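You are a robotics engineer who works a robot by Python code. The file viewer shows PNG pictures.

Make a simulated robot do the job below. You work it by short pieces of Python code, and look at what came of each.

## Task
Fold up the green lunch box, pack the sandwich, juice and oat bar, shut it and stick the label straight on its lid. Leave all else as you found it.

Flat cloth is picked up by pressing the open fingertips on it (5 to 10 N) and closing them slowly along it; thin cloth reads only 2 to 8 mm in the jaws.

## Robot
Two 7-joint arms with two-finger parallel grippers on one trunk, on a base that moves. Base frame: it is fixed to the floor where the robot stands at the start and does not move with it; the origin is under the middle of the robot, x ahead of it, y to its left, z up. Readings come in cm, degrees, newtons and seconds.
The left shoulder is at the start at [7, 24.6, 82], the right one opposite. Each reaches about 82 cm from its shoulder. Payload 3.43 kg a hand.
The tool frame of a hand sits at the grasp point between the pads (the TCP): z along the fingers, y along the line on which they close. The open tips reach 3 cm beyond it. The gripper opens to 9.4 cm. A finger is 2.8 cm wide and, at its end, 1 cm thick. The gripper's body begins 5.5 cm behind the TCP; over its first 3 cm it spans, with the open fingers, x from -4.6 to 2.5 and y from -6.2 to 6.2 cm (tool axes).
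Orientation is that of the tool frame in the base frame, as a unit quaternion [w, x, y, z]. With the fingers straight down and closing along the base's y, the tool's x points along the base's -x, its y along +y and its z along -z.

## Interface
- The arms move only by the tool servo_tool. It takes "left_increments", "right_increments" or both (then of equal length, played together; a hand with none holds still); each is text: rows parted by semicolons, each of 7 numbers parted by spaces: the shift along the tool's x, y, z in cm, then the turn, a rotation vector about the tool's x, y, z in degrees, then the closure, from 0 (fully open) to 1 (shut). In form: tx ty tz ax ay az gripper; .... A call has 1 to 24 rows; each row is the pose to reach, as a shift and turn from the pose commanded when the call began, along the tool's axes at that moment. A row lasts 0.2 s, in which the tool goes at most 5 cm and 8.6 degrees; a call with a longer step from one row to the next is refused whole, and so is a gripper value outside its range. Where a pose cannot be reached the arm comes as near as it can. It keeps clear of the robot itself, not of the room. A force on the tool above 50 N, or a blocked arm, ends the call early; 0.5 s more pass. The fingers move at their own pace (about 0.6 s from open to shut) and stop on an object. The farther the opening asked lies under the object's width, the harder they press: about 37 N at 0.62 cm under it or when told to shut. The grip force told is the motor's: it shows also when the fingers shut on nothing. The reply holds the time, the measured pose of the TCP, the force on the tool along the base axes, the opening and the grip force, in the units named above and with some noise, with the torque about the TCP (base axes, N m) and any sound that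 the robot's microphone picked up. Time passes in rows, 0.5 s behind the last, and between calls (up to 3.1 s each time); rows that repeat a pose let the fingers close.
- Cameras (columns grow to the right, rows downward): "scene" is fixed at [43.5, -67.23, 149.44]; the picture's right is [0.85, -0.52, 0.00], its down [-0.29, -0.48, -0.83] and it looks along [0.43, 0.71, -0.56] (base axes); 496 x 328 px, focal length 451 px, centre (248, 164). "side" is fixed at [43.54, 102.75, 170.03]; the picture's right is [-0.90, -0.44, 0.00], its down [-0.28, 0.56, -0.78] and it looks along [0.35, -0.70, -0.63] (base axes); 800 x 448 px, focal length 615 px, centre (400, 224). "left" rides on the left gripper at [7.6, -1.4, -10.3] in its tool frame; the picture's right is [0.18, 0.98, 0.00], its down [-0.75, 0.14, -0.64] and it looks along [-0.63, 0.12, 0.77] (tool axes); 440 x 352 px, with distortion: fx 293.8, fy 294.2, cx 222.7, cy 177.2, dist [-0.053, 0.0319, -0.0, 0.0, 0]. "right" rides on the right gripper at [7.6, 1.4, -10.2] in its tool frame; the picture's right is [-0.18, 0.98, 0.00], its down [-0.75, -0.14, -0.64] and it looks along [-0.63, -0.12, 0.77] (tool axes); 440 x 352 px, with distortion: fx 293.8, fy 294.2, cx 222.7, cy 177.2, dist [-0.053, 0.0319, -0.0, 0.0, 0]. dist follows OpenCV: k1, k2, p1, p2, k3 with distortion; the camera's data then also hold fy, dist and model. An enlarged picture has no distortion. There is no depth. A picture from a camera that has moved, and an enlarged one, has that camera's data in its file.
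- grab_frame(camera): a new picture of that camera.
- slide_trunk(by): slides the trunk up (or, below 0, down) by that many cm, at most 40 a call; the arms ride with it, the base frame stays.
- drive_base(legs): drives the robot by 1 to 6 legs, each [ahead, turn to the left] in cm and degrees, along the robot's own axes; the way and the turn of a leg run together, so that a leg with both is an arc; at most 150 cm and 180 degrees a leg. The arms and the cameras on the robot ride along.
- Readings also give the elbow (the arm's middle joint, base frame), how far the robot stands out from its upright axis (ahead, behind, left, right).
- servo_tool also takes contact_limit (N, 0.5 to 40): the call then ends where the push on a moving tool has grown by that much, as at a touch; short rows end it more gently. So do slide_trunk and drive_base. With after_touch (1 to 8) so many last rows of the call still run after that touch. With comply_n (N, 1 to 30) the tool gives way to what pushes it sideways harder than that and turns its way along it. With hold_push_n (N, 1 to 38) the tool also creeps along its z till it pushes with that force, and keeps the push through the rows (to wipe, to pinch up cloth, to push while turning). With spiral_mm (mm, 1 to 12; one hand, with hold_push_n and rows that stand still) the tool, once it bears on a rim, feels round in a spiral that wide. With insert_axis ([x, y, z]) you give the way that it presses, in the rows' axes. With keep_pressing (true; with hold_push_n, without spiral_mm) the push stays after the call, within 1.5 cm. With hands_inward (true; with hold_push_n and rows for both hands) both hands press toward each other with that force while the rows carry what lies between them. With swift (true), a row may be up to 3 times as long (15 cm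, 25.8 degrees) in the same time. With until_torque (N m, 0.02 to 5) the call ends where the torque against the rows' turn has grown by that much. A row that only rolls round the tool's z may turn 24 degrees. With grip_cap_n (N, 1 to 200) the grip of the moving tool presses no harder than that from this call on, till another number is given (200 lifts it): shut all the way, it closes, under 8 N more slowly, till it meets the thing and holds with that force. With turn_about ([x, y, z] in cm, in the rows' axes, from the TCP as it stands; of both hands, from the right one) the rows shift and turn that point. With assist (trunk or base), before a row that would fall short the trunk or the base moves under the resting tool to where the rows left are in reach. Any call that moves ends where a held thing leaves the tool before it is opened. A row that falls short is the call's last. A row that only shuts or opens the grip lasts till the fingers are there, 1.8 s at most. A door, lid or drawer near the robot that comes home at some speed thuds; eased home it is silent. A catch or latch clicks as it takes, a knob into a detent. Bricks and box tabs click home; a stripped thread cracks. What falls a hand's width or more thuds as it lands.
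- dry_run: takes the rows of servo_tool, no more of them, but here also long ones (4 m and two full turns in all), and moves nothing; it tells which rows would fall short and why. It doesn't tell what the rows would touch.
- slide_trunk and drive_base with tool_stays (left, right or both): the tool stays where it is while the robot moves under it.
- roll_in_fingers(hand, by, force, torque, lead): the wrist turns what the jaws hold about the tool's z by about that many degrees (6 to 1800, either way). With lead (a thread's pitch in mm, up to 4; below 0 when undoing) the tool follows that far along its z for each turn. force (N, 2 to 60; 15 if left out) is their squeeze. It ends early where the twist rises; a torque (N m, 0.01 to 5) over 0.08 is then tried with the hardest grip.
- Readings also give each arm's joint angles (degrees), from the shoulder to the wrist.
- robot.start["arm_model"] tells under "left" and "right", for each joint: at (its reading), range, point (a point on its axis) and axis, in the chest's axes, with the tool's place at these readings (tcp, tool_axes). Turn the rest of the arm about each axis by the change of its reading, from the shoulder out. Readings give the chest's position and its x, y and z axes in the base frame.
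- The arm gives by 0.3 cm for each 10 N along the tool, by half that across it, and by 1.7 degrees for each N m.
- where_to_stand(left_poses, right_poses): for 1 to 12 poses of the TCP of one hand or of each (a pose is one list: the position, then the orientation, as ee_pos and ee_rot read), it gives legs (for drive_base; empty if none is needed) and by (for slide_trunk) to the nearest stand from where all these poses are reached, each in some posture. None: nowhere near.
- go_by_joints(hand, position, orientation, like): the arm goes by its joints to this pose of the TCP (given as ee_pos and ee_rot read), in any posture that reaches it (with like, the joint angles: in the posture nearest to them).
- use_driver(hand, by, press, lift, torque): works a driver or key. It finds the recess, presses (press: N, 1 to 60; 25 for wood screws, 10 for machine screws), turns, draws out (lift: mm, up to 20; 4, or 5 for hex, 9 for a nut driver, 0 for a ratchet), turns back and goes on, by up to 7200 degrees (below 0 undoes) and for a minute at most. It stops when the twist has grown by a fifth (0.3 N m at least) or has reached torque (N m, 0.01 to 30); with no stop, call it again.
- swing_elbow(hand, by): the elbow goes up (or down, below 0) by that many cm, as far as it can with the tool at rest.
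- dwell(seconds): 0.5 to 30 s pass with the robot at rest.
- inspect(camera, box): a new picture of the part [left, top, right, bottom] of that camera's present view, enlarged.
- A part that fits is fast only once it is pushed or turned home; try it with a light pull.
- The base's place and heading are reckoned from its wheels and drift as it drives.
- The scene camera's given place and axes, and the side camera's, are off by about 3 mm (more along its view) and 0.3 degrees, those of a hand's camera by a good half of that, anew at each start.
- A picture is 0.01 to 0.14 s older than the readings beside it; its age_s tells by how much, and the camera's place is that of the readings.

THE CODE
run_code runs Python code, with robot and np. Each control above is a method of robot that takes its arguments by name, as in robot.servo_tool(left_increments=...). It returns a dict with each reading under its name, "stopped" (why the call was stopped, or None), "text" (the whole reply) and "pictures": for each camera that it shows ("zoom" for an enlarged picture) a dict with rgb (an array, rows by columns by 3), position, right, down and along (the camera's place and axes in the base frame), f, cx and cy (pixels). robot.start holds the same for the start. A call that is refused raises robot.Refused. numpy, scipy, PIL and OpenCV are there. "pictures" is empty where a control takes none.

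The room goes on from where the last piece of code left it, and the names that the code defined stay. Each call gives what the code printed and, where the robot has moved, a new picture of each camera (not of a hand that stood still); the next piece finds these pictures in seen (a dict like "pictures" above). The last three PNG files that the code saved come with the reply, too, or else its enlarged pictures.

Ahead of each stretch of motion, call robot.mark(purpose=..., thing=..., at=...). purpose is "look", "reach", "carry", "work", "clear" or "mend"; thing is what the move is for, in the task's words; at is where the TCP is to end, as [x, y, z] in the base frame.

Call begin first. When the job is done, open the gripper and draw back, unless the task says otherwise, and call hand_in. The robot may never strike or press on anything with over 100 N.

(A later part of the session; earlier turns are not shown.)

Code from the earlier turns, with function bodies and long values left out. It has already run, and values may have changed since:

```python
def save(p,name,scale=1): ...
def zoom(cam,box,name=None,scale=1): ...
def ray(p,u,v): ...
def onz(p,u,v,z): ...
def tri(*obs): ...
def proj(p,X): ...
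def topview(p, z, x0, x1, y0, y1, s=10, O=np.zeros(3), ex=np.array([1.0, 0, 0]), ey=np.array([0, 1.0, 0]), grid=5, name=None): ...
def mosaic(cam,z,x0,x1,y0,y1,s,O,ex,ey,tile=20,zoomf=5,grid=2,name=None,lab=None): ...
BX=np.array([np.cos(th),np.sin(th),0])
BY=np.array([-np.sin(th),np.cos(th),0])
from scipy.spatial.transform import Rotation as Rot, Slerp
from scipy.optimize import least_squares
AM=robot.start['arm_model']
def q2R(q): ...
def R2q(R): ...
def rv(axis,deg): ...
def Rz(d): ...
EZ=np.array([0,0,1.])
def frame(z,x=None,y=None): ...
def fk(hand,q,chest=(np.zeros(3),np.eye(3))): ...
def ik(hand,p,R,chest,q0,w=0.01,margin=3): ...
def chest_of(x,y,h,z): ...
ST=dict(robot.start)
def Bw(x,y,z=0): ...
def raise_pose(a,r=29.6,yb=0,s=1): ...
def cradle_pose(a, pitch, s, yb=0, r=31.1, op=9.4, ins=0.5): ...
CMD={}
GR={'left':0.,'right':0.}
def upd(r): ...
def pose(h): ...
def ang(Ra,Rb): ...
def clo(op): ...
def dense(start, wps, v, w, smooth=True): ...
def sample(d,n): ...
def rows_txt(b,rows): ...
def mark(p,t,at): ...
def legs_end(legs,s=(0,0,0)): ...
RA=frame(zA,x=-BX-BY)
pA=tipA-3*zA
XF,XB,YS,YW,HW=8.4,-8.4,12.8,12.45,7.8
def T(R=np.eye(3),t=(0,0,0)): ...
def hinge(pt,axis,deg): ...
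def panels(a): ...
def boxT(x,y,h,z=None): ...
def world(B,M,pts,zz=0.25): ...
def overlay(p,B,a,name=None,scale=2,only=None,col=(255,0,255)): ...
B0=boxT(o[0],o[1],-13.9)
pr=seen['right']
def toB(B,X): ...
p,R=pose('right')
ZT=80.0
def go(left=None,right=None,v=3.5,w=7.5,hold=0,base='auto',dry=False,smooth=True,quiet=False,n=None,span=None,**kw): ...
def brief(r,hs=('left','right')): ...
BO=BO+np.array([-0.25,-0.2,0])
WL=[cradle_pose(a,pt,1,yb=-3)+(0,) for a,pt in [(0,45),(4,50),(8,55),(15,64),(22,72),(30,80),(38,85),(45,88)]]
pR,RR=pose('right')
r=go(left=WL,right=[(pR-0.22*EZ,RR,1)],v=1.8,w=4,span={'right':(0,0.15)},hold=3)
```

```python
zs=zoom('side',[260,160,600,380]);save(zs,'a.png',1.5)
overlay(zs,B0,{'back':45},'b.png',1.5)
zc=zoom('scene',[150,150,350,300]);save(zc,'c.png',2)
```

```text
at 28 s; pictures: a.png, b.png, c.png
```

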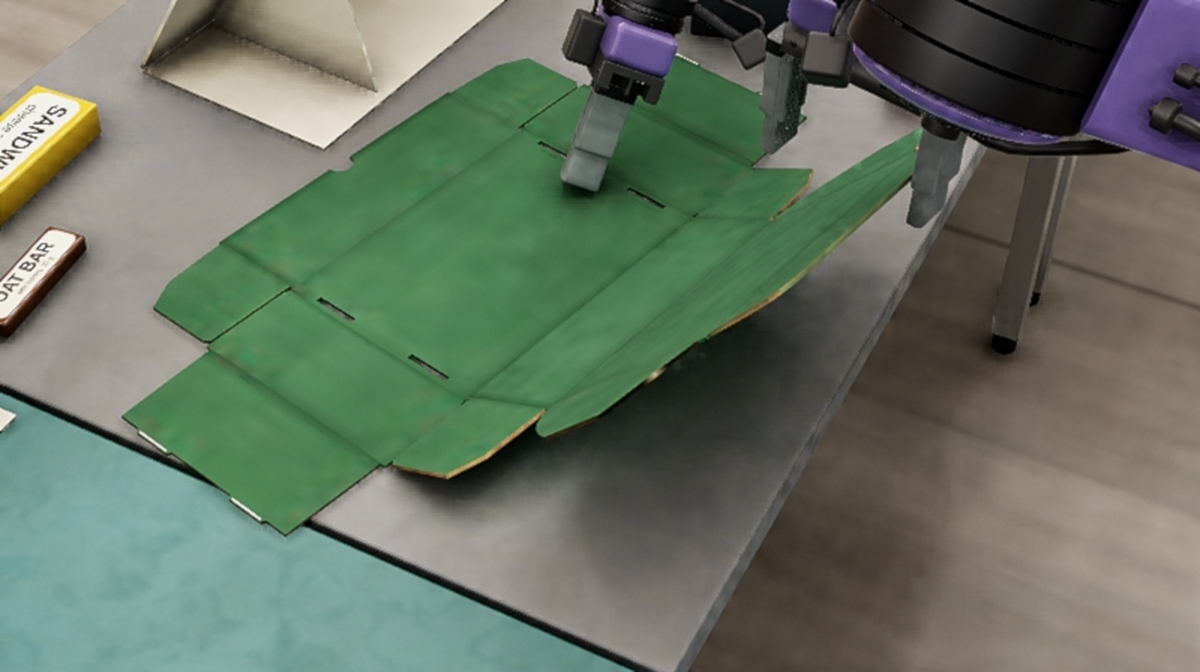

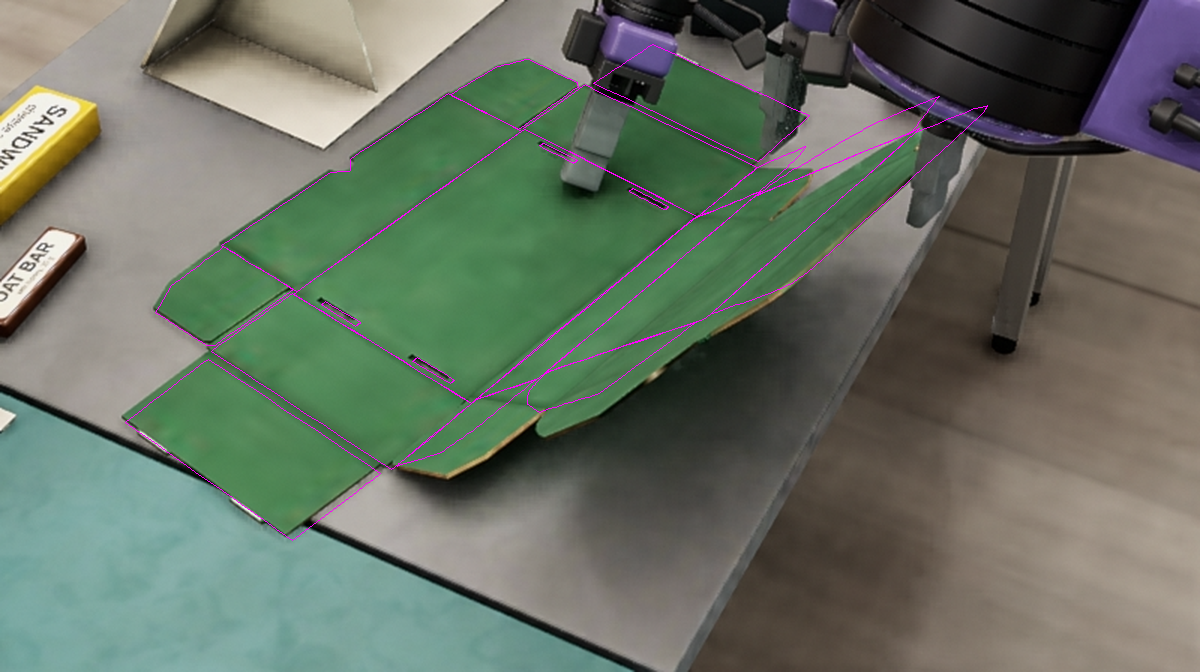

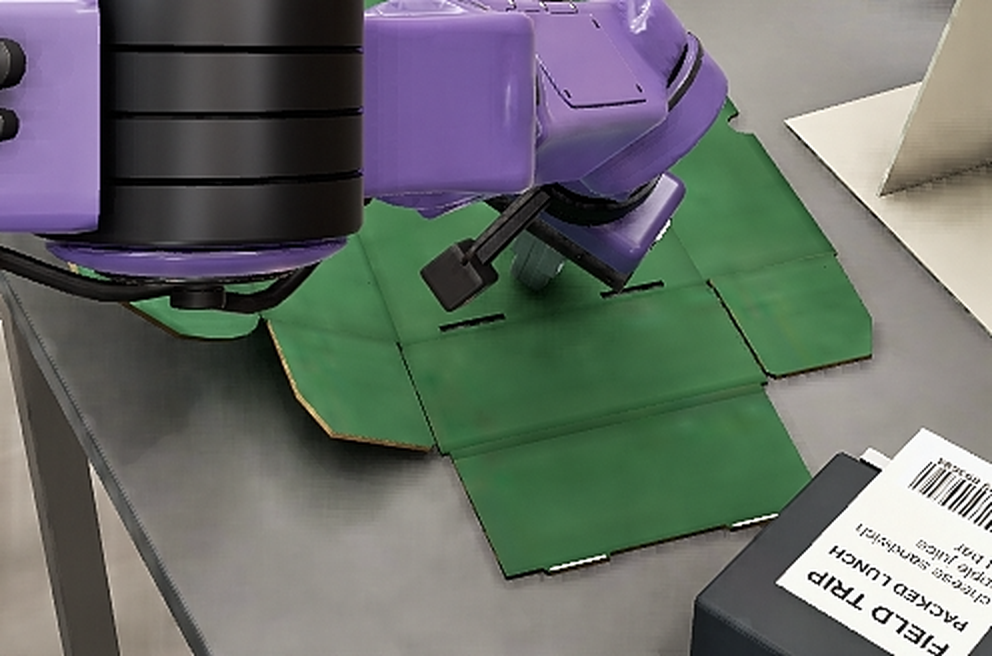

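```python
def fit(obs,B,a,free,posefree=True,show=True,prior=0.0):
    # obs: (pic,panel,(x,y),(u,v),scale); B=(x,y,h,z)
    def unpack(v):
        aa=dict(a);aa.update(zip(free,v[3:]));bb=(B[0]+v[0],B[1]+v[1],B[2]+v[2],B[3]);return bb,aa
    def f(v):
        bb,aa=unpack(v);P=panels(aa);Bm=boxT(*bb);out=[]
        for p,k,xy,uv,s in obs:
            X=world(Bm,P[k][0],[xy])[0];o,d=ray(p,uv[0]/s,uv[1]/s);e=X-o;out+=list(e-d*(e@d))
        return np.r_[out,(0.01 if posefree else 100)*v[:3],prior*(v[3:]-[a.get(k,0) for k in free])]
    s=least_squares(f,np.r_[0,0,0,[a.get(k,0) for k in free]].astype(float));bb,aa=unpack(s.x)
    if show: print('pose',np.array(bb),{k:round(float(x),1) for k,x in aa.items()},'res',np.linalg.norm(s.fun[:3*len(obs)].reshape(-1,3),axis=1))
    return bb,aa
pl=seen['left']
obs=[(zs,'ebP',(-14.35,20.4),(446,477),1.5),(zs,'ebP',(-9.1,20.4),(395,464),1.5),(zs,'back',(-16.15,12.45),(543,411),1.5),(zs,'ebM',(-14.35,-20.4),(812,170),1.5),
(zs,'iP',(7.8,28.85),(123,417),1.5),(zs,'iP',(-7.8,28.85),(286,534),1.5),(zs,'efP',(14.4,20.4),(154,307),1.5),(zs,'iM',(-7.8,-28.85),(806,117),1.5),
(zc,'ebM',(-14.35,-20.4),(333,436),2),(zc,'iM',(-7.8,-28.85),(506,576),2),(zc,'efM',(14.4,-20.4),(871,356),2),
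(pl,'tuck',(-32.5,-11.2),(207,205),1),(pl,'lid',(-16.15,-11.75),(294,144),1)]
bb,aa=fit(obs,(90.3,10,-13.9,80.45),{'back':30,'lid':15,'tuck':5},['back','lid'])
overlay(zs,boxT(*bb),aa,'a.png',1.5);overlay(pl,boxT(bb[0]-.25,bb[1]-.2,bb[2],80.0),aa,'b.png',2)
```

```text
pose [ 90.52   9.73 -14.54  80.45] {'back': 26.7, 'lid': 23.6, 'tuck': 5.0} res [0.19 0.03 0.51 0.33 0.08 0.06 0.06 0.35 0.23 0.06 0.14 0.21 0.95]
at 28 s; pictures: a.png, b.png
```

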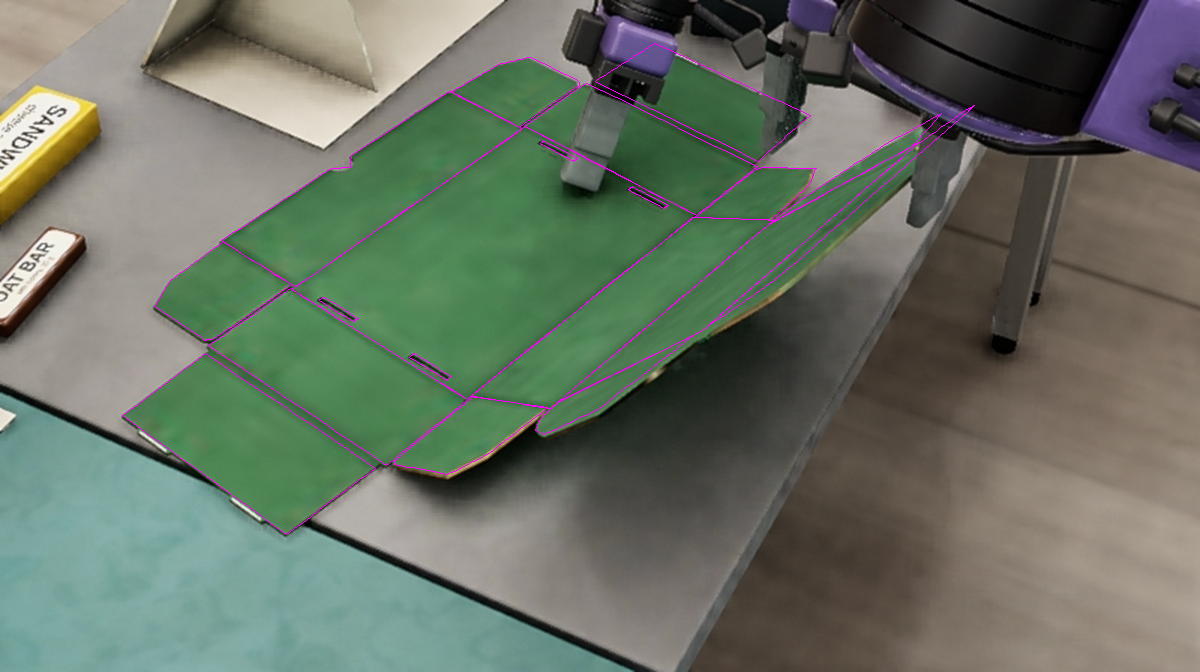

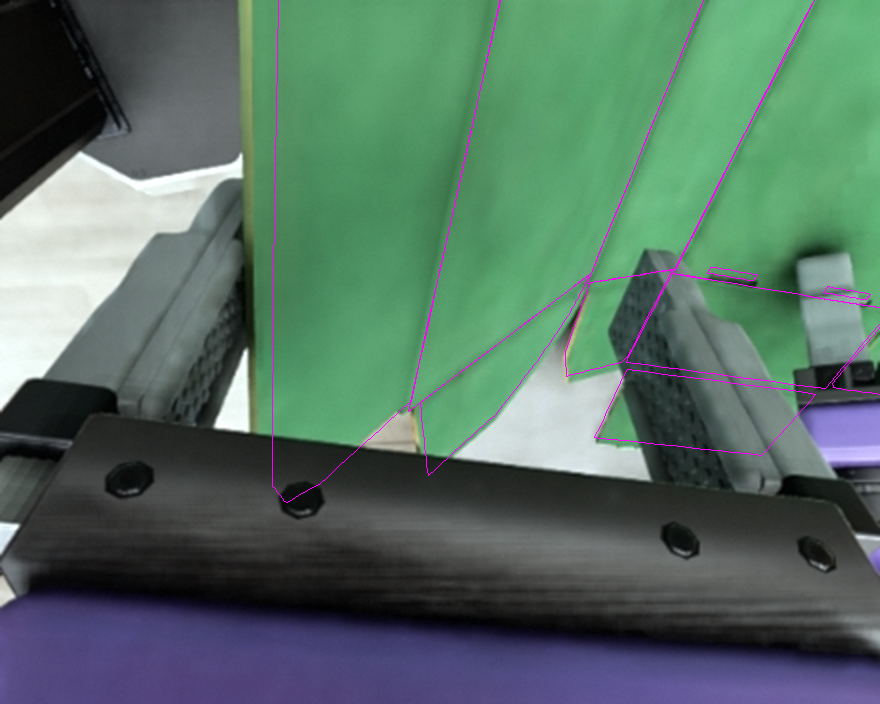

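```python
def setB(x,y,h):
    global BX,BY,BO
    t=np.radians(h);BX=np.array([np.cos(t),np.sin(t),0]);BY=np.array([-np.sin(t),np.cos(t),0]);BO=np.array([x,y,0.])
def Bw(x,y,z=0): return BO+BX*x+BY*y+EZ*(ZT+z)
setB(90.25,9.6,-14.3)
WL=[cradle_pose(a,pt,1,yb=-3,r=30.6,op=op,ins=ins)+(clo(op),) for a,pt,op,ins in [(52,90,9.4,0.7),(60,90,7.5,1.0),(68,90,5,1.2),(75,90,2.5,1.4),(80,90,0.9,1.5),(81.5,90,0,1.5)]]
go(left=WL,dry=True)
mark('work','green lunch box back wall',WL[-1][0])
r=go(left=WL,v=1.6,w=4,hold=4)
```

```text
dry 6 every row is in reach
  left p [ 76.89   9.96 109.05] F [-2.6 -0.6 -1.2] M [ 0.1   0.05 -0.19] op 0.65 gf 37.0 q [111.   6.  70.  72. -35. -97. -21.]
  right p [87.44 -1.16 83.62] F [1.  0.2 5.4] M [ 0.01 -0.03 -0.03] op 0.02 gf 28.8 q [ 82.  26.  61.  58. -35. -44.  -1.]
  t 30.7 stopped None ['left_mean force: [-1.58, -0.42, -0.6]', 'right_mean force: [1.54, 0.32, 5.13]']
  err left [-0.1   0.08  0.14] 0.3 rows 15
at 31 s; pictures: scene, left, side
```

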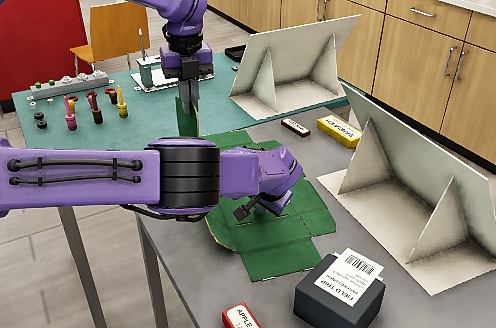

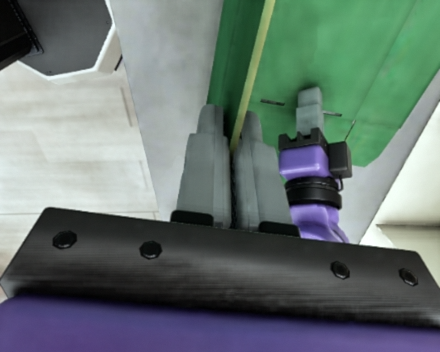

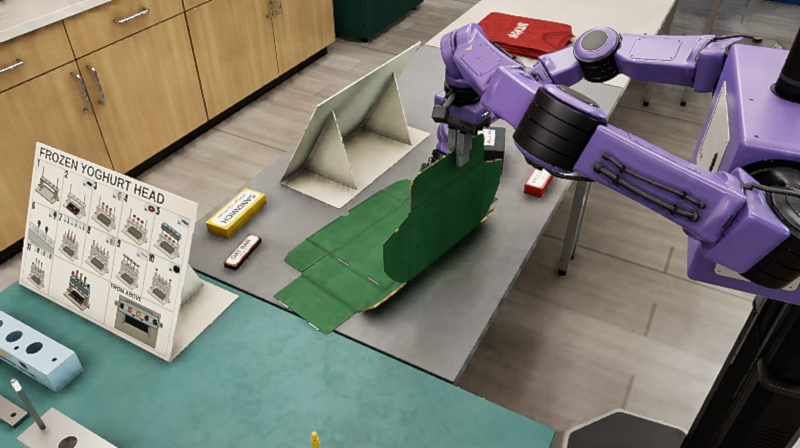

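```python
zl=zoom('left',[160,60,320,220],'a.png',2)
zs=zoom('side',[260,110,600,350]);save(zs,'b.png',1.5)
zc=zoom('scene',[150,60,350,300]);save(zc,'c.png',2)
```

```text
at 31 s; pictures: a.png, b.png, c.png
```

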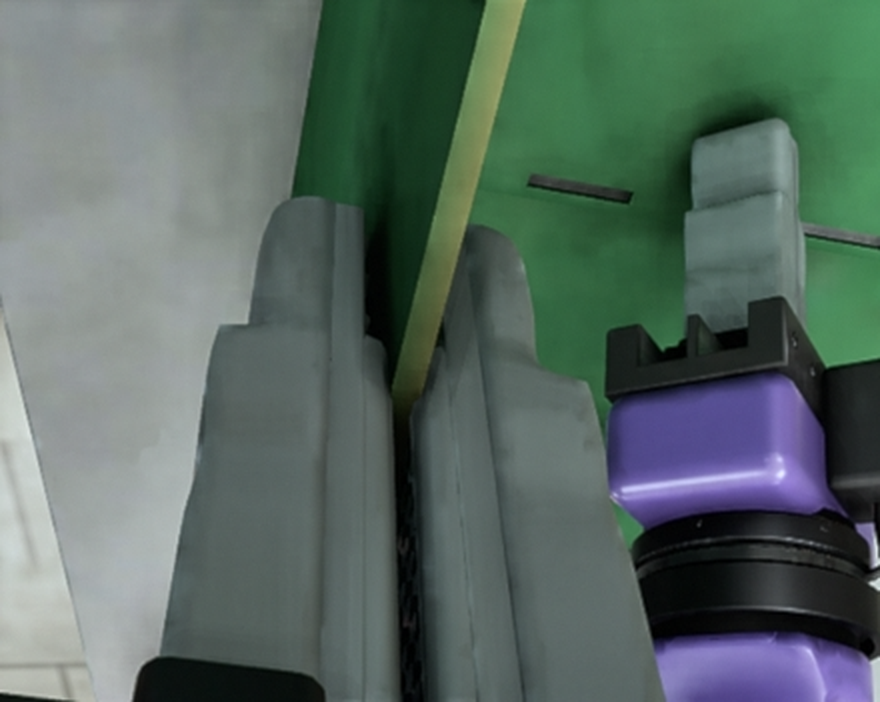

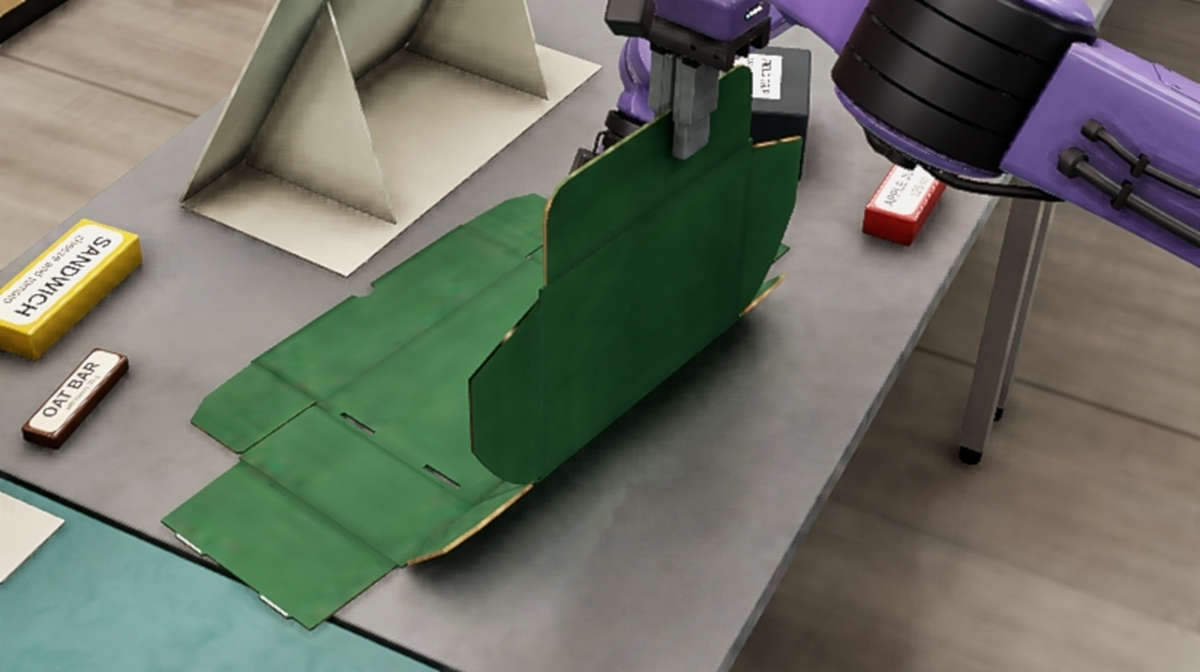

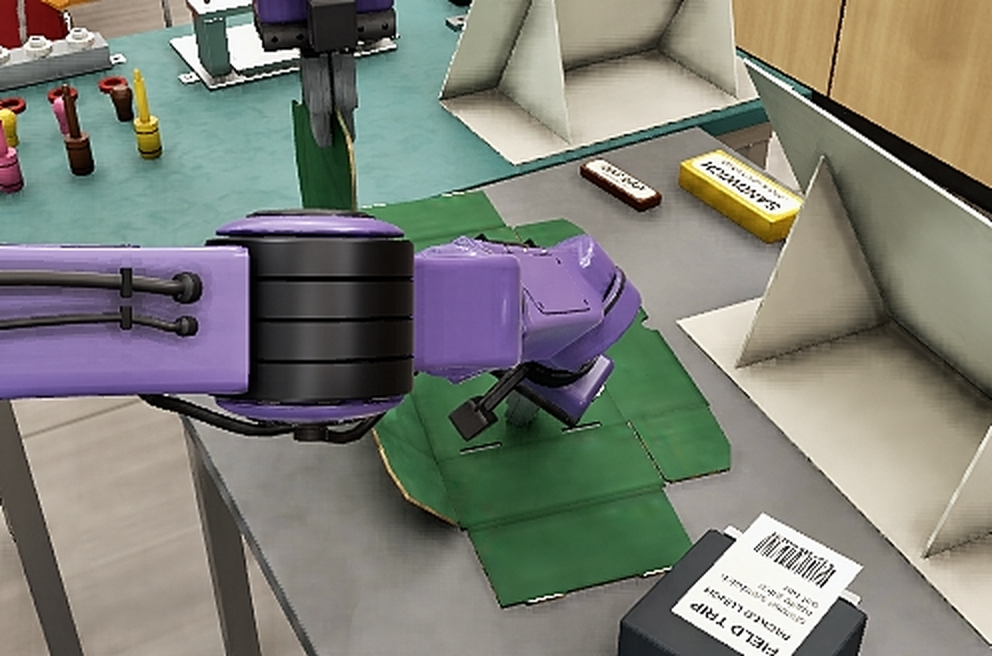

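```python
obs=[(zs,'iP',(7.8,28.85),(162,522),1.5),(zs,'iP',(-7.8,28.85),(310,630),1.5),(zs,'efP',(14.4,20.4),(192,420),1.5),
(zs,'ebP',(-9.1,20.4),(411,563),1.5),(zs,'ebP',(-14.35,20.4),(443,551),1.5),(zs,'back',(-16.15,12.45),(530,486),1.5),
(zs,'duP',(-29.4,18.55),(470,378),1.5),(zs,'duP',(-23.3,18.55),(472,452),1.5),(zs,'lid',(-32.5,11.75),(540,290),1.5),(zs,'duM',(-29.4,-18.55),(800,138),1.5),
(zs,'tuck',(-37.6,11.2),(546,212),1.5),
(zc,'ebM',(-14.35,-20.4),(411,501),2),(zc,'iM',(-7.8,-28.85),(502,606),2),(zc,'efM',(14.4,-20.4),(730,470),2)]
bb,aa=fit(obs,(90.5,9.7,-14.5,80.45),{'back':60,'lid':25,'tuck':5},['back','lid','tuck'])
overlay(zs,boxT(*bb),aa,'a.png',1.5)
```

```text
pose [ 90.53   9.74 -14.78  80.45] {'back': 46.5, 'lid': 45.1, 'tuck': 0.8} res [0.13 0.08 0.04 0.17 0.16 0.5  0.09 0.05 0.08 0.23 0.46 0.4  0.03 0.19]
at 31 s; pictures: a.png
```

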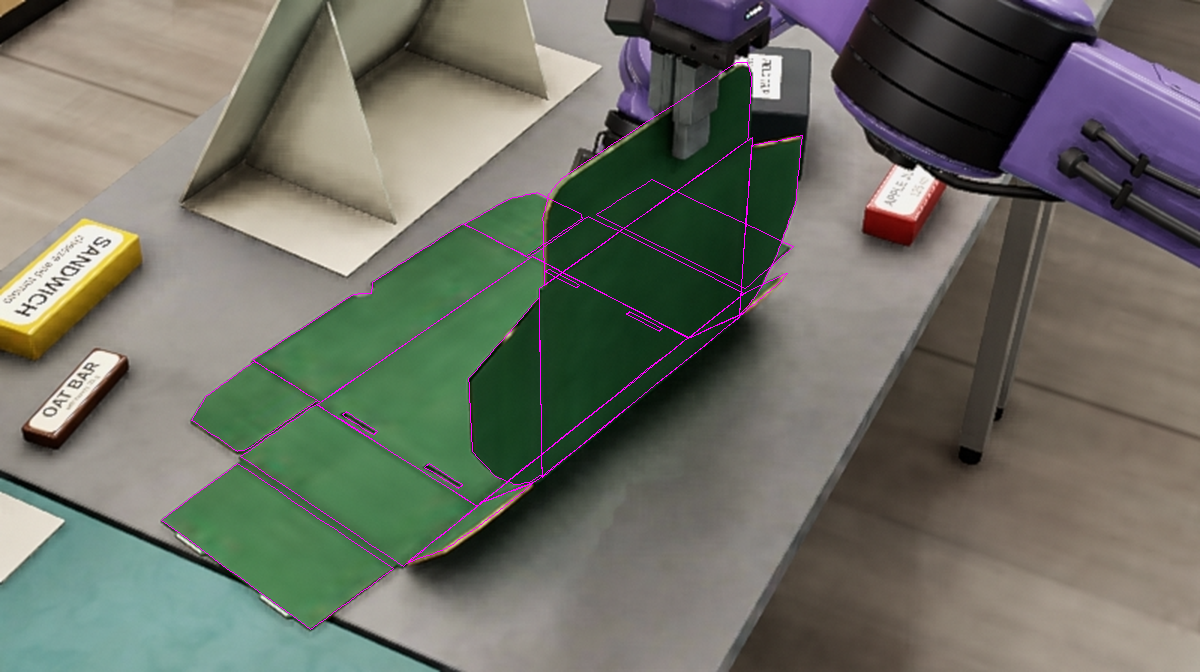

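```python
setB(90.28,9.55,-14.7)
def ear_pose(b,r=4.0,y=-17.3,psi=52,c=None,back=0):
    c=Bw(-8.4,0,0.15) if c is None else c
    u=rv(BY,b)@(-BX);ps=np.radians(psi)
    z=np.cos(ps)*BY-np.sin(ps)*u;x=-np.sin(ps)*BY-np.cos(ps)*u
    return c+u*r+BY*y-z*(3+back),frame(z,x=x)
pR,RR=pose('right');pLn,RLn=CMD['left']
pe,Re=ear_pose(45,c=Bw(-12.4,0,0.15),back=8.5)
sl=Slerp([0,1],Rot.from_matrix([RR,Re]))
WR=[(Bw(0,-15.5,8.5),sl(0.15).as_matrix(),0.9),(Bw(-8,-24.5,11.5),sl(0.6).as_matrix(),0.7),(pe,Re,clo(3.4))]
WL=[(pLn-7*BX,RLn,1)]
go(left=WL,right=WR,dry=True)
mark('reach','green lunch box back wall ear',pe)
r=go(left=WL,right=WR,v=2.5,w=6,hold=3,span={'left':(0,0.7)})
```

```text
dry 13 right hand would fall short: row 12, 13 (row 12: joint 3, 5 at its end (1 is at the shoulder); short by 2.1 cm and 4.0 degrees; another posture of the arm reaches the last pose; with assist the robot looks for a place from which the rows are in reach)
  left p [ 70.15  11.56 108.88] F [-0.6  1.  -0.2] M [-0.15 -0.13  0.04] op 0.66 gf 37.0 q [116.  16.  70.  93. -37. -92. -13.]
  right p [ 66.56 -10.    90.28] F [-0.2 -0.1  0.5] M [0.02 0.01 0.  ] op 3.43 gf 0.1 q [  -7.   76.  146.  135. -164.  -37.   13.]
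  t 36.2 stopped None ['right hand out of reach, approached as far as the arm can: row 15 (row 15: joint 3, 5 at its end (1 is at the shoulder); short by 2.6 cm and 5.0 degrees)']
  err left [-0.07 -0.1  -0.03] 0.4 rows 19
  err right [ 3.39 -1.46  0.89] 7.3 rows 19
at 36 s; pictures: scene, right, left, side
```

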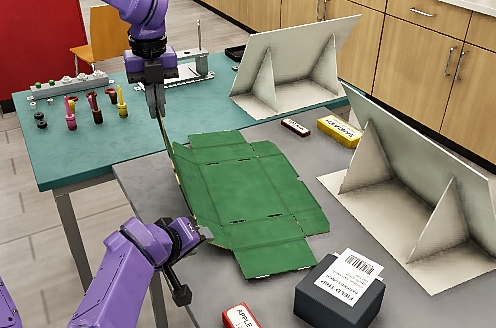

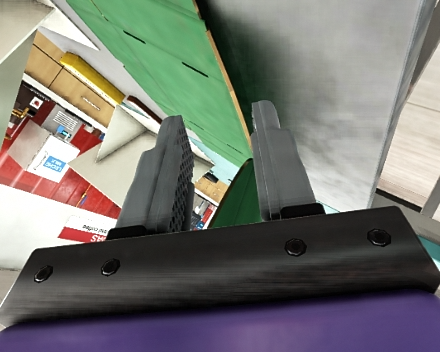

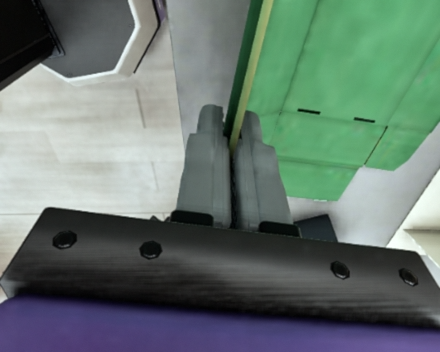

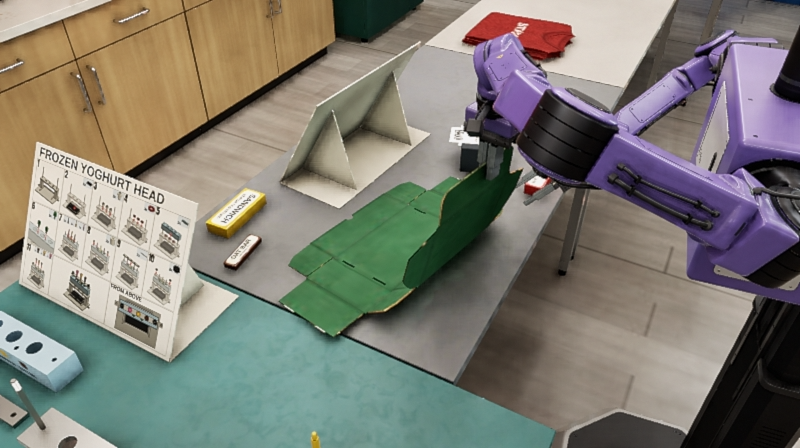

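```python
zs=zoom('side',[260,110,600,350]);save(zs,'a.png',1.5)
zc=zoom('scene',[130,90,350,300]);save(zc,'b.png',2.5)
def chest(): return (np.array(ST['chest position']),np.array(ST['chest axes']).T)
def simik(hand,q,wps,ch=None,start=None,verbose=True):
    ch=ch or chest();q=np.array(q,float);p,R,_=fk(hand,q,ch)
    d=dense((p,R,0),[(w[0],w[1],0) for w in wps],1.0,2.0);rows=sample(d,int(d[0][-1])+2)
    rg=np.array(AM[hand]['range']);worst=0;mm=999
    for i,(p,R,_) in enumerate(rows):
        for it in range(3):
            a,b,pts=fk(hand,q,ch);e=np.r_[p-a,Rot.from_matrix(R@b.T).as_rotvec()*25]
            J=np.zeros((6,7))
            for j in range(7):
                qq=q.copy();qq[j]+=0.01;a2,b2,_=fk(hand,qq,ch);J[:,j]=np.r_[a2-a,Rot.from_matrix(b2@b.T).as_rotvec()*25]/0.01
            q=np.clip(q+J.T@np.linalg.solve(J@J.T+1e-5*np.eye(6),e),rg[:,0],rg[:,1])
        worst=max(worst,np.linalg.norm(e));mm=min(mm,np.min(np.minimum(q-rg[:,0],rg[:,1]-q)))
        if verbose and (i%max(1,len(rows)//5)==0 or i==len(rows)-1): print('   ',q.round(),pts[3].round())
    if verbose: print('   worst',round(worst,2),'margin',round(mm))
    return q
simik('right',[82,26,61,58,-35,-44,-1],WR)
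print(ST['right_elbow'])
```

```text
[ 83.  27.  61.  59. -36. -44.  -1.] [ 60. -25. 118.]
    [ 95.  39.  53.  79. -50. -35.  -2.] [ 58. -31. 123.]
    [107.  48.  40.  97. -75. -22.   2.] [ 55. -35. 126.]
    [ 111.   61.   37.  114. -121.  -22.   26.] [ 50. -40. 126.]
    [  99.   75.   45.  126. -154.  -30.   35.] [ 45. -43. 122.]
    [  68.   81.   64.  137. -164.  -40.   42.] [ 41. -44. 119.]
    [  51.   81.   76.  140. -164.  -45.   43.] [ 40. -44. 117.]
   worst 13.97 margin 0
[36.58, -44.52, 113.82]
at 36 s; pictures: a.png, b.png
```

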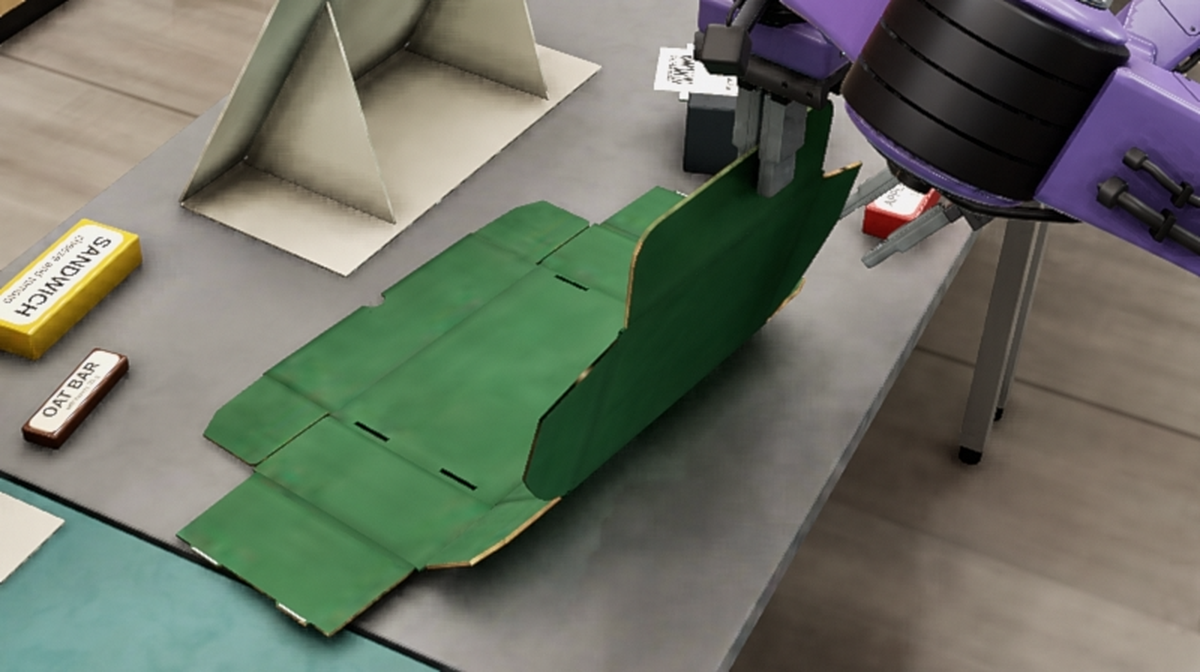

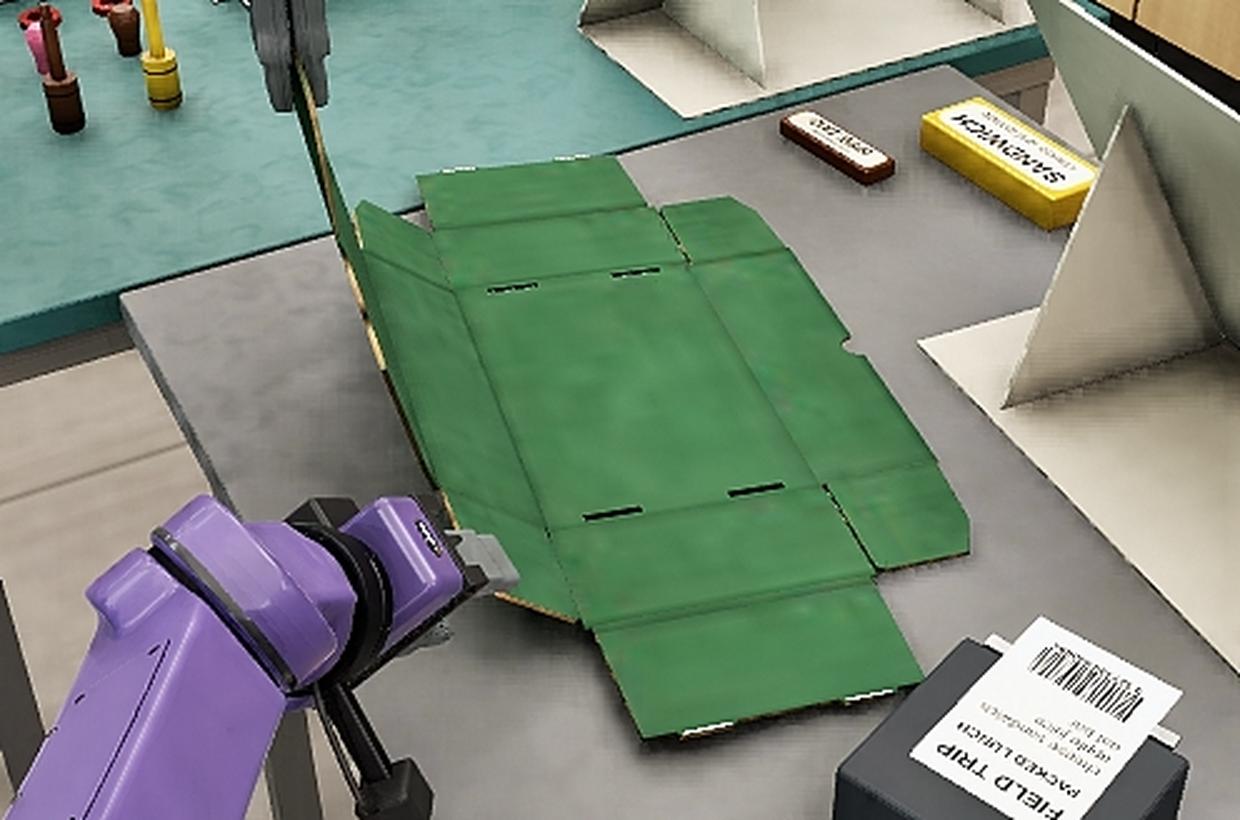

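```python
_panels=panels
def panels(a):
    P=_panels(a);pt=a.get('pitch',0)
    if pt:
        Mp=hinge((XF,0,0),(0,1,0),pt);P={k:(Mp@M,x) for k,(M,x) in P.items()}
    return P
pr=seen['right']
obs=[(zs,'iP',(7.8,28.85),(178,535),1.5),(zs,'iP',(-7.8,28.85),(329,636),1.5),(zs,'efP',(14.4,20.4),(204,434),1.5),
(zs,'ebP',(-9.1,20.4),(429,566),1.5),(zs,'ebP',(-14.35,20.4),(470,563),1.5),(zs,'back',(-16.15,12.45),(560,498),1.5),
(zs,'duP',(-29.4,18.55),(539,420),1.5),(zs,'lid',(-32.5,11.75),(622,331),1.5),(zs,'duM',(-29.4,-18.55),(861,162),1.5),
(zc,'iM',(-7.8,-28.85),(643,737),2.5),(zc,'efM',(14.4,-20.4),(969,551),2.5),(zc,'iP',(-7.8,28.85),(418,174),2.5),(zc,'iP',(7.8,28.85),(616,155),2.5),(zc,'ebP',(-14.35,20.4),(363,201),2.5),(zc,'base',(-8.4,-12.8),(548,533),2.5),(zc,'ebM',(-9.1,-20.4),(575,618),2.5)]
bb,aa=fit(obs,(89,9.7,-14.5,80.45),{'back':30,'lid':35,'tuck':10,'pitch':3,'front':3},['back','lid','pitch','front'])
aa['tuck']=90-aa['back']-aa['lid']-aa['pitch']
overlay(zs,boxT(*bb),aa,'a.png',1.5);overlay(pr,boxT(bb[0]-.25,bb[1]-.2,bb[2],80.0),aa,'b.png',2)
def postures(hand,p,R,ch=None,n=60,seed=0):
    ch=ch or chest();rg=np.array(AM[hand]['range']);rs=np.random.RandomState(seed);out=[]
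    for i in range(n):
        q,e=ik(hand,p,R,ch,rs.uniform(rg[:,0],rg[:,1]),w=0.001)
        if e<0.1: out.append(q)
    out.sort(key=lambda q:(np.sign(q[5]),q[0]))
    return out
for q in postures('right',pe,Re): print(q.round(),fk('right',q,chest())[2][3].round())
```

```text
pose [ 88.98  10.42 -14.05  80.45] {'back': 34.6, 'lid': 39.1, 'tuck': 10.0, 'pitch': 3.8, 'front': 4.2} res [0.16 0.05 0.03 0.15 0.06 0.26 0.03 0.22 0.14 0.05 0.02 0.16 0.21 0.09 0.11 0.07]
[ 99.  71.  27. 137. 161. -49.  63.] [ 46. -43. 121.]
[ 99.  71.  27. 137. 161. -49.  64.] [ 46. -43. 121.]
[ 99.  71.  27. 137. 161. -50.  64.] [ 46. -43. 121.]
[ 99.  71.  26. 137. 161. -50.  64.] [ 46. -43. 122.]
[ 99.  70.  26. 137. 161. -50.  64.] [ 46. -43. 122.]
[ 99.  70.  26. 137. 161. -50.  64.] [ 46. -43. 122.]
[ 99.  70.  26. 137. 161. -50.  64.] [ 46. -43. 122.]
[ 99.  70.  26. 137. 161. -50.  64.] [ 46. -43. 122.]
[ 99.  70.  26. 137. 161. -50.  64.] [ 46. -43. 122.]
[ 99.  70.  26. 137. 161. -50.  64.] [ 46. -43. 122.]
[ 99.  70.  26. 137. 161. -50.  64.] [ 46. -43. 122.]
[100.  70.  26. 137. 161. -50.  64.] [ 46. -43. 122.]
[104.  66.  21. 137. 161. -52.  70.] [ 48. -42. 123.]
[109.  58.  14. 137. 161. -57.  79.] [ 50. -40. 125.]
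[111.  53.  11. 137. 161. -60.  85.] [ 52. -38. 126.]
[ 141.  144.   -5.  137. -147.  -40.  -47.] [ 22. -35. 102.]
[ 144.  129.  -10.  137. -161.  -36.  -23.] [ 26. -40. 106.]
[   6.   79.  123.  137.  -30.   39. -169.] [ 37. -45. 115.]
[  27.   81.  101.  137.  -33.   40. -163.] [ 39. -45. 116.]
[  91.   74.   35.  137.  -43.   47. -147.] [ 44. -43. 120.]
[ 106.   64.   18.  137.  -48.   54. -136.] [ 49. -41. 124.]
[ 110.   57.   13.  137.  -50.   58. -130.] [ 51. -39. 125.]
[ 111.   55.   12.  137.  -51.   59. -128.] [ 52. -38. 126.]
[113. -20.  -9. 137. -51. 102. -81.] [ 58.  -5. 130.]
[113. -20.  -9. 137. -51. 102. -81.] [ 58.  -5. 130.]
[ 114.   41.    6.  137.  -54.   68. -119.] [ 55. -34. 129.]
[ 116.   11.   -1.  137.  -55.   86. -100.] [ 60. -20. 132.]
[141. 144.  -5. 137.  12.  40. 113.] [ 22. -35. 102.]
[142. 137.  -7. 137.   8.  38. 123.] [ 23. -37. 104.]
[142. 135.  -8. 137.   6.  37. 127.] [ 24. -38. 104.]
[144. 127. -11. 137.  -1.  35. 141.] [ 26. -40. 106.]
at 36 s; pictures: a.png, b.png
```

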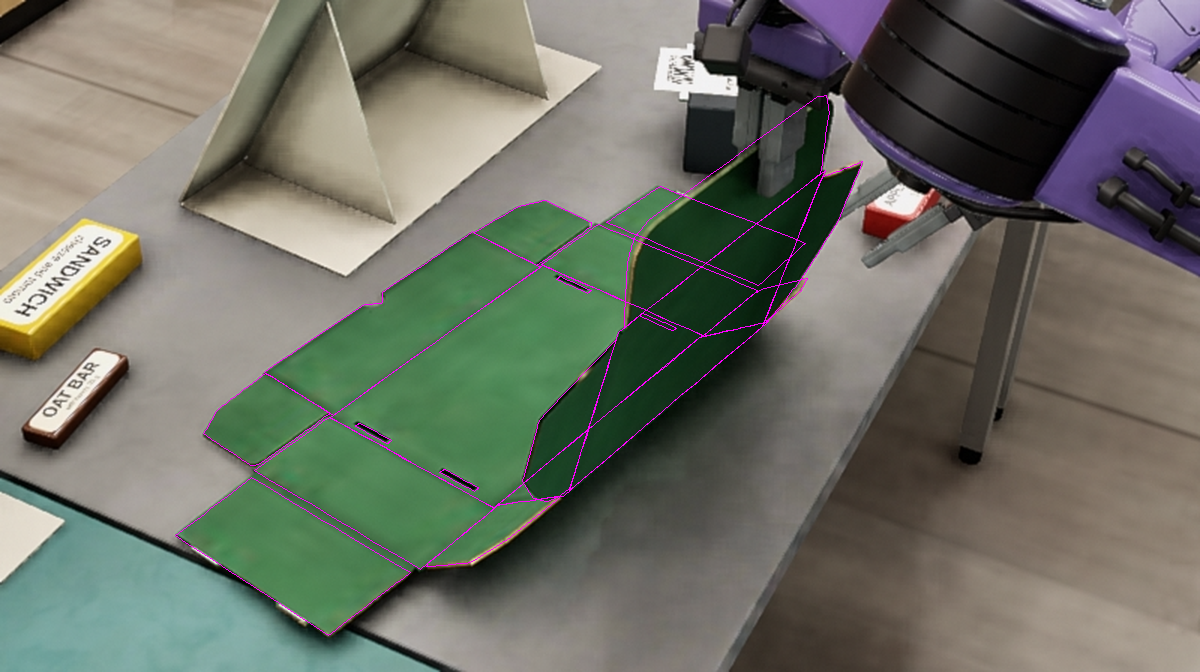

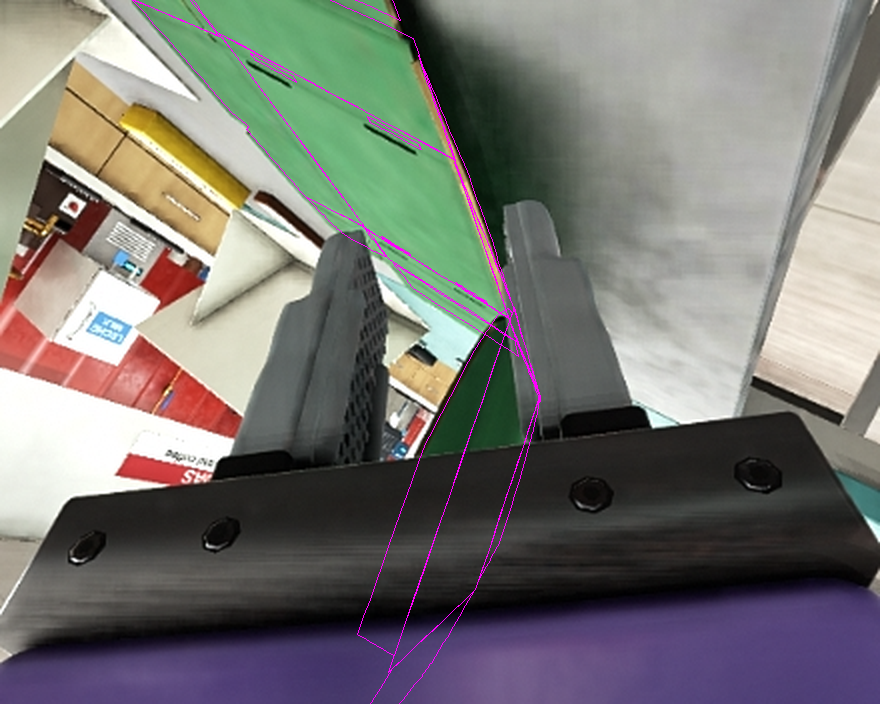

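```python
def boxpts(x,y,z,step=0.7):
    g=[np.linspace(a,b,max(2,int(np.ceil((b-a)/step))+1)) for a,b in(x,y,z)]
    X=np.stack(np.meshgrid(*g,indexing='ij'),-1);m=np.zeros(X.shape[:3],bool)
    m[[0,-1]]=True;m[:,[0,-1]]=True;m[:,:,[0,-1]]=True
    return X[m]
def handparts(hand,op):
    s=-1 if hand=='left' else 1;h=op/2
    t=np.linspace(0,2*np.pi,24,endpoint=False)
    cyl=np.vstack([np.c_[3.9*np.cos(t),3.9*np.sin(t),np.full(24,z)] for z in np.arange(-16,-11.4,1.0)])
    rs=np.random.RandomState(0).normal(size=(250,3));ball=rs/np.linalg.norm(rs,axis=1)[:,None]*5.3+[0,0,-19]
    return {'f+':np.vstack([boxpts((-1.4,1.4),(h,h+1),(0.5,3),.5),boxpts((-1.4,1.4),(h,h+1.9),(-5.5,0.5))]),
     'f-':np.vstack([boxpts((-1.4,1.4),(-h-1,-h),(0.5,3),.5),boxpts((-1.4,1.4),(-h-1.9,-h),(-5.5,0.5))]),
     'rail':boxpts((-2.5,2.5),(-6.2,6.2),(-7.3,-5.5)),'body':np.vstack([boxpts((-2.6,2.6),(-4.4,4.4),(-11.5,-7.3)),boxpts((-4.7,-2.5),(-2.4,2.4),(-12.5,-7.5)),cyl]),
     'wrist':ball,'cam':boxpts((6.3,9.8),(s*1.4-1.7,s*1.4+1.7),(-12.8,-9.3))}
def pdist(X,M,pts):
    L=(np.linalg.inv(M)@np.c_[X,np.ones(len(X))].T).T;pts=np.array(pts,float);q=L[:,:2]
    d=np.full(len(X),1e9);ins=np.zeros(len(X),bool)
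    for a,b in zip(pts,np.roll(pts,-1,0)):
        t=np.clip((q-a)@(b-a)/((b-a)@(b-a)),0,1);d=np.minimum(d,np.linalg.norm(q-a-t[:,None]*(b-a),axis=1))
        if a[1]!=b[1]: ins^=((a[1]>q[:,1])!=(b[1]>q[:,1]))&(q[:,0]<(b[0]-a[0])*(q[:,1]-a[1])/(b[1]-a[1])+a[0])
    d[ins]=0
    return np.hypot(d,np.maximum(np.abs(L[:,2]-0.15)-0.15,0))
OBST={}
def clear(hand,p,R,op,B,a,lim=1.5,skip=()):
    out=[];P=panels(a) if B is not None else {}
    for nm,X in handparts(hand,op).items():
        X=X@R.T+p
        d=X[:,2].min()-ZT
        if d<lim: out.append((nm,'table',round(float(d),1)))
        for k,(M,pts) in P.items():
            if k.startswith('slot') or k in skip: continue
            d=pdist(X,B@M,pts).min()
            if d<lim: out.append((nm,k,round(float(d),1)))
        for k,(M,hs) in OBST.items():
            L=(np.linalg.inv(M)@np.c_[X,np.ones(len(X))].T).T[:,:3];d=np.linalg.norm(np.maximum(np.abs(L)-hs,0),axis=1).min()
            if d<lim: out.append((nm,k,round(float(d),1)))
    return out
OBST['juice']=(T(Rz(0),(69,-25.5,82)),np.array([2.7,4.7,2]))
OBST['disp']=(T(Rz(17),(85.2,-29.5,84.2)),np.array([5.6,5.2,4.3]))
setB(bb[0]-.25,bb[1]-.2,bb[2]);Bc=boxT(BO[0],BO[1],bb[2])
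c0=Bw(-8.36,0,0.15+16.8*np.sin(np.radians(3.8)))
qR=ST['right_joint angles']
for psi in (35,42,50,58):
    p,R=ear_pose(38.4,r=4.2,y=-17.6,psi=psi,c=c0)
    q,e=ik('right',p,R,chest(),qR);print(psi,q.round(),round(e,2),clear('right',p,R,2.6,Bc,aa))
    for b in (60,90,118):
        p,R=ear_pose(b,r=4.2,y=-17.6,psi=psi);q,e=ik('right',p,R,chest(),q);print('    ',b,q.round(),round(e,2),clear('right',p,R,0.5,Bc,{'back':b,'lid':90-b},skip=('ebM',)))
```

```text
35 [   1.   58.  137.  110. -161.   -0.  -33.] 0.04 [('f+', 'table', 1.4), ('f+', 'ebM', 1.2), ('f-', 'ebM', 1.1), ('rail', 'table', 0.8), ('cam', 'table', 0.8), ('cam', 'juice', 0.0)]
     60 [  4.  56. 144. 107. -87. -25. -75.] 0.12 [('cam', 'table', 1.4), ('cam', 'juice', 0.0)]
     90 [ 20.  52. 140.  93. -61. -54. -55.] 0.03 [('cam', 'juice', 0.2)]
     118 [ 34.  41. 135.  68. -41. -82. -37.] 0.03 [('cam', 'juice', 0.6)]
42 [  -4.   54.  144.  114. -161.  -13.  -30.] 0.61 [('f+', 'table', 1.4), ('f+', 'ebM', 1.2), ('f-', 'ebM', 1.1), ('rail', 'table', 1.4), ('cam', 'juice', 0.8)]
     60 [  14.   61.  132.  111. -116.  -23.  -41.] 0.06 [('cam', 'juice', 0.7)]
     90 [ 25.  53. 135.  95. -70. -56. -44.] 0.04 []
     118 [ 38.  41. 132.  67. -44. -86. -31.] 0.03 []
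50 [  -3.   52.  144.  117. -161.  -29.  -23.] 2.01 [('f+', 'ebM', 1.2), ('f-', 'ebM', 1.1)]
     60 [   9.   56.  139.  115. -129.  -39.  -25.] 0.03 []
     90 [ 24.  49. 140.  97. -80. -68. -30.] 0.03 []
     118 [ 39.  36. 137.  66. -52. -97. -22.] 0.04 []
58 [  -1.   49.  144.  120. -161.  -45.  -16.] 2.83 [('f+', 'ebM', 1.2), ('f-', 'ebM', 1.1)]
     60 [   7.   50.  143.  117. -134.  -55.  -16.] 0.02 []
     90 [ 25.  44. 143.  98. -87. -81. -19.] 0.03 [('body', 'duM', 0.7)]
     118 [  41.   31.  140.   64.  -58. -108.  -14.] 0.04 []
at 36 s; pictures: none, as the robot has not moved
```

```python
def safe(**kw):
    k={a:b for a,b in kw.items() if a in('left','right','v','w','span','base','smooth','n')}
    r=go(dry=True,**k)
    if 'every row is in reach' not in r['text']: print('NOT RUN');return None
    return go(**kw)
PSI=46
cm=c0+rv(BY,38.4)@(-BX)*5.5-rv(BY,44)@(-BX)*5.5   # same grasp point, hand 6 degrees steeper
pg,Rg=ear_pose(44,r=4.0,y=-17.5,psi=PSI,c=cm)
pp=pg-3.5*Rg[:,2]
print(clear('right',pg,Rg,3.0,Bc,aa),clear('right',pp,Rg,3.4,Bc,aa),pose('right')[0],pp,pg)
CMD.pop('right',None)
WR=[(pp,Rg,clo(3.4)),(pg,Rg,clo(3.0))]
mark('reach','green lunch box back wall ear',pg)
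r=safe(right=WR,v=1.8,w=4)
```

```text
[('f+', 'table', 1.2), ('f+', 'ebM', 1.2), ('f-', 'ebM', 1.1)] [] [ 66.56 -10.    90.28] [68.87 -7.51 86.89] [71.22 -5.59 85.14]
dry 6 right hand would fall short: row 2, 3 (row 2: joint 3, 5 at its end (1 is at the shoulder); short by 1.5 cm and 4.0 degrees; another posture of the arm reaches the last pose; with assist the robot looks for a place from which the rows are in reach)
NOT RUN
at 36 s; pictures: scene, side
```

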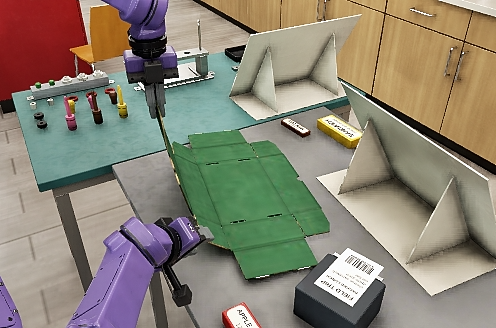

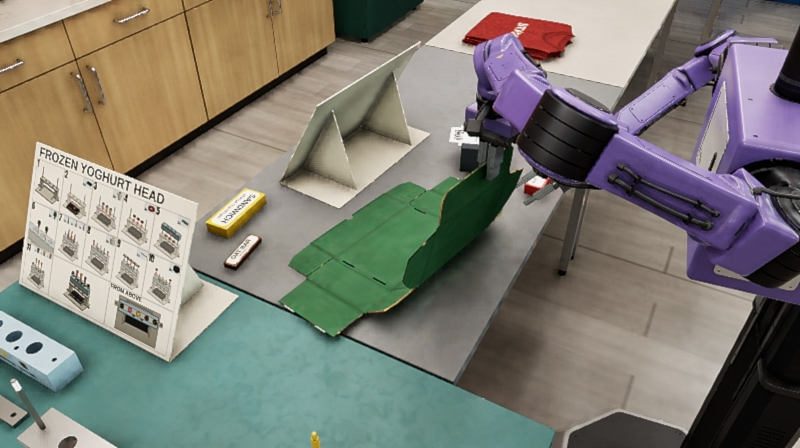

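```python
def pathclear(hand,wps,B,a,lim=0.6,skip=(),n=8):
    p,R=pose(hand);rows=sample(dense((p,R,GR[hand]),wps,1,2),n)
    for p,R,g in rows:
        c=clear(hand,p,R,9.4*(1-g),B,a,lim,skip)
        if c: print('  ',p,c)
p0,R0_=pose('right');sl=Slerp([0,1],Rot.from_matrix([R0_,Rg]))
WR=[(pp+0.3*BX,sl(0.25).as_matrix(),clo(3.4)),(pg,Rg,clo(3.0))]
pathclear('right',WR,Bc,aa,lim=0.8)
r=safe(right=WR,v=1.6,w=4)
overlay(r['pictures']['right'],Bc,aa,'a.png',2) if r else None
```

```text
dry 7 every row is in reach
  left p [ 70.15  11.57 108.88] F [ 0.9 -0.2 -0.4] M [-0.09 -0.12  0.04] op 0.66 gf 37.1 q [116.  16.  70.  93. -38. -92. -13.]
  right p [71.35 -5.65 85.2 ] F [-0.6  0.6 -0.6] M [-0.03  0.01  0.02] op 3.02 gf 0.1 q [  -0.   56.  140.  116. -165.  -22.  -15.]
  t 38.4 stopped None []
  err right [ 0.13 -0.06  0.06] 0.5 rows 7
Traceback (most recent call last):
  File "code29", line 11, in <module>
    overlay(r['pictures']['right'],Bc,aa,'a.png',2) if r else None
            ~~~~~~~~~~~~~^^^^^^^^^
KeyError: 'right'
at 38 s; pictures: scene, right, side
```

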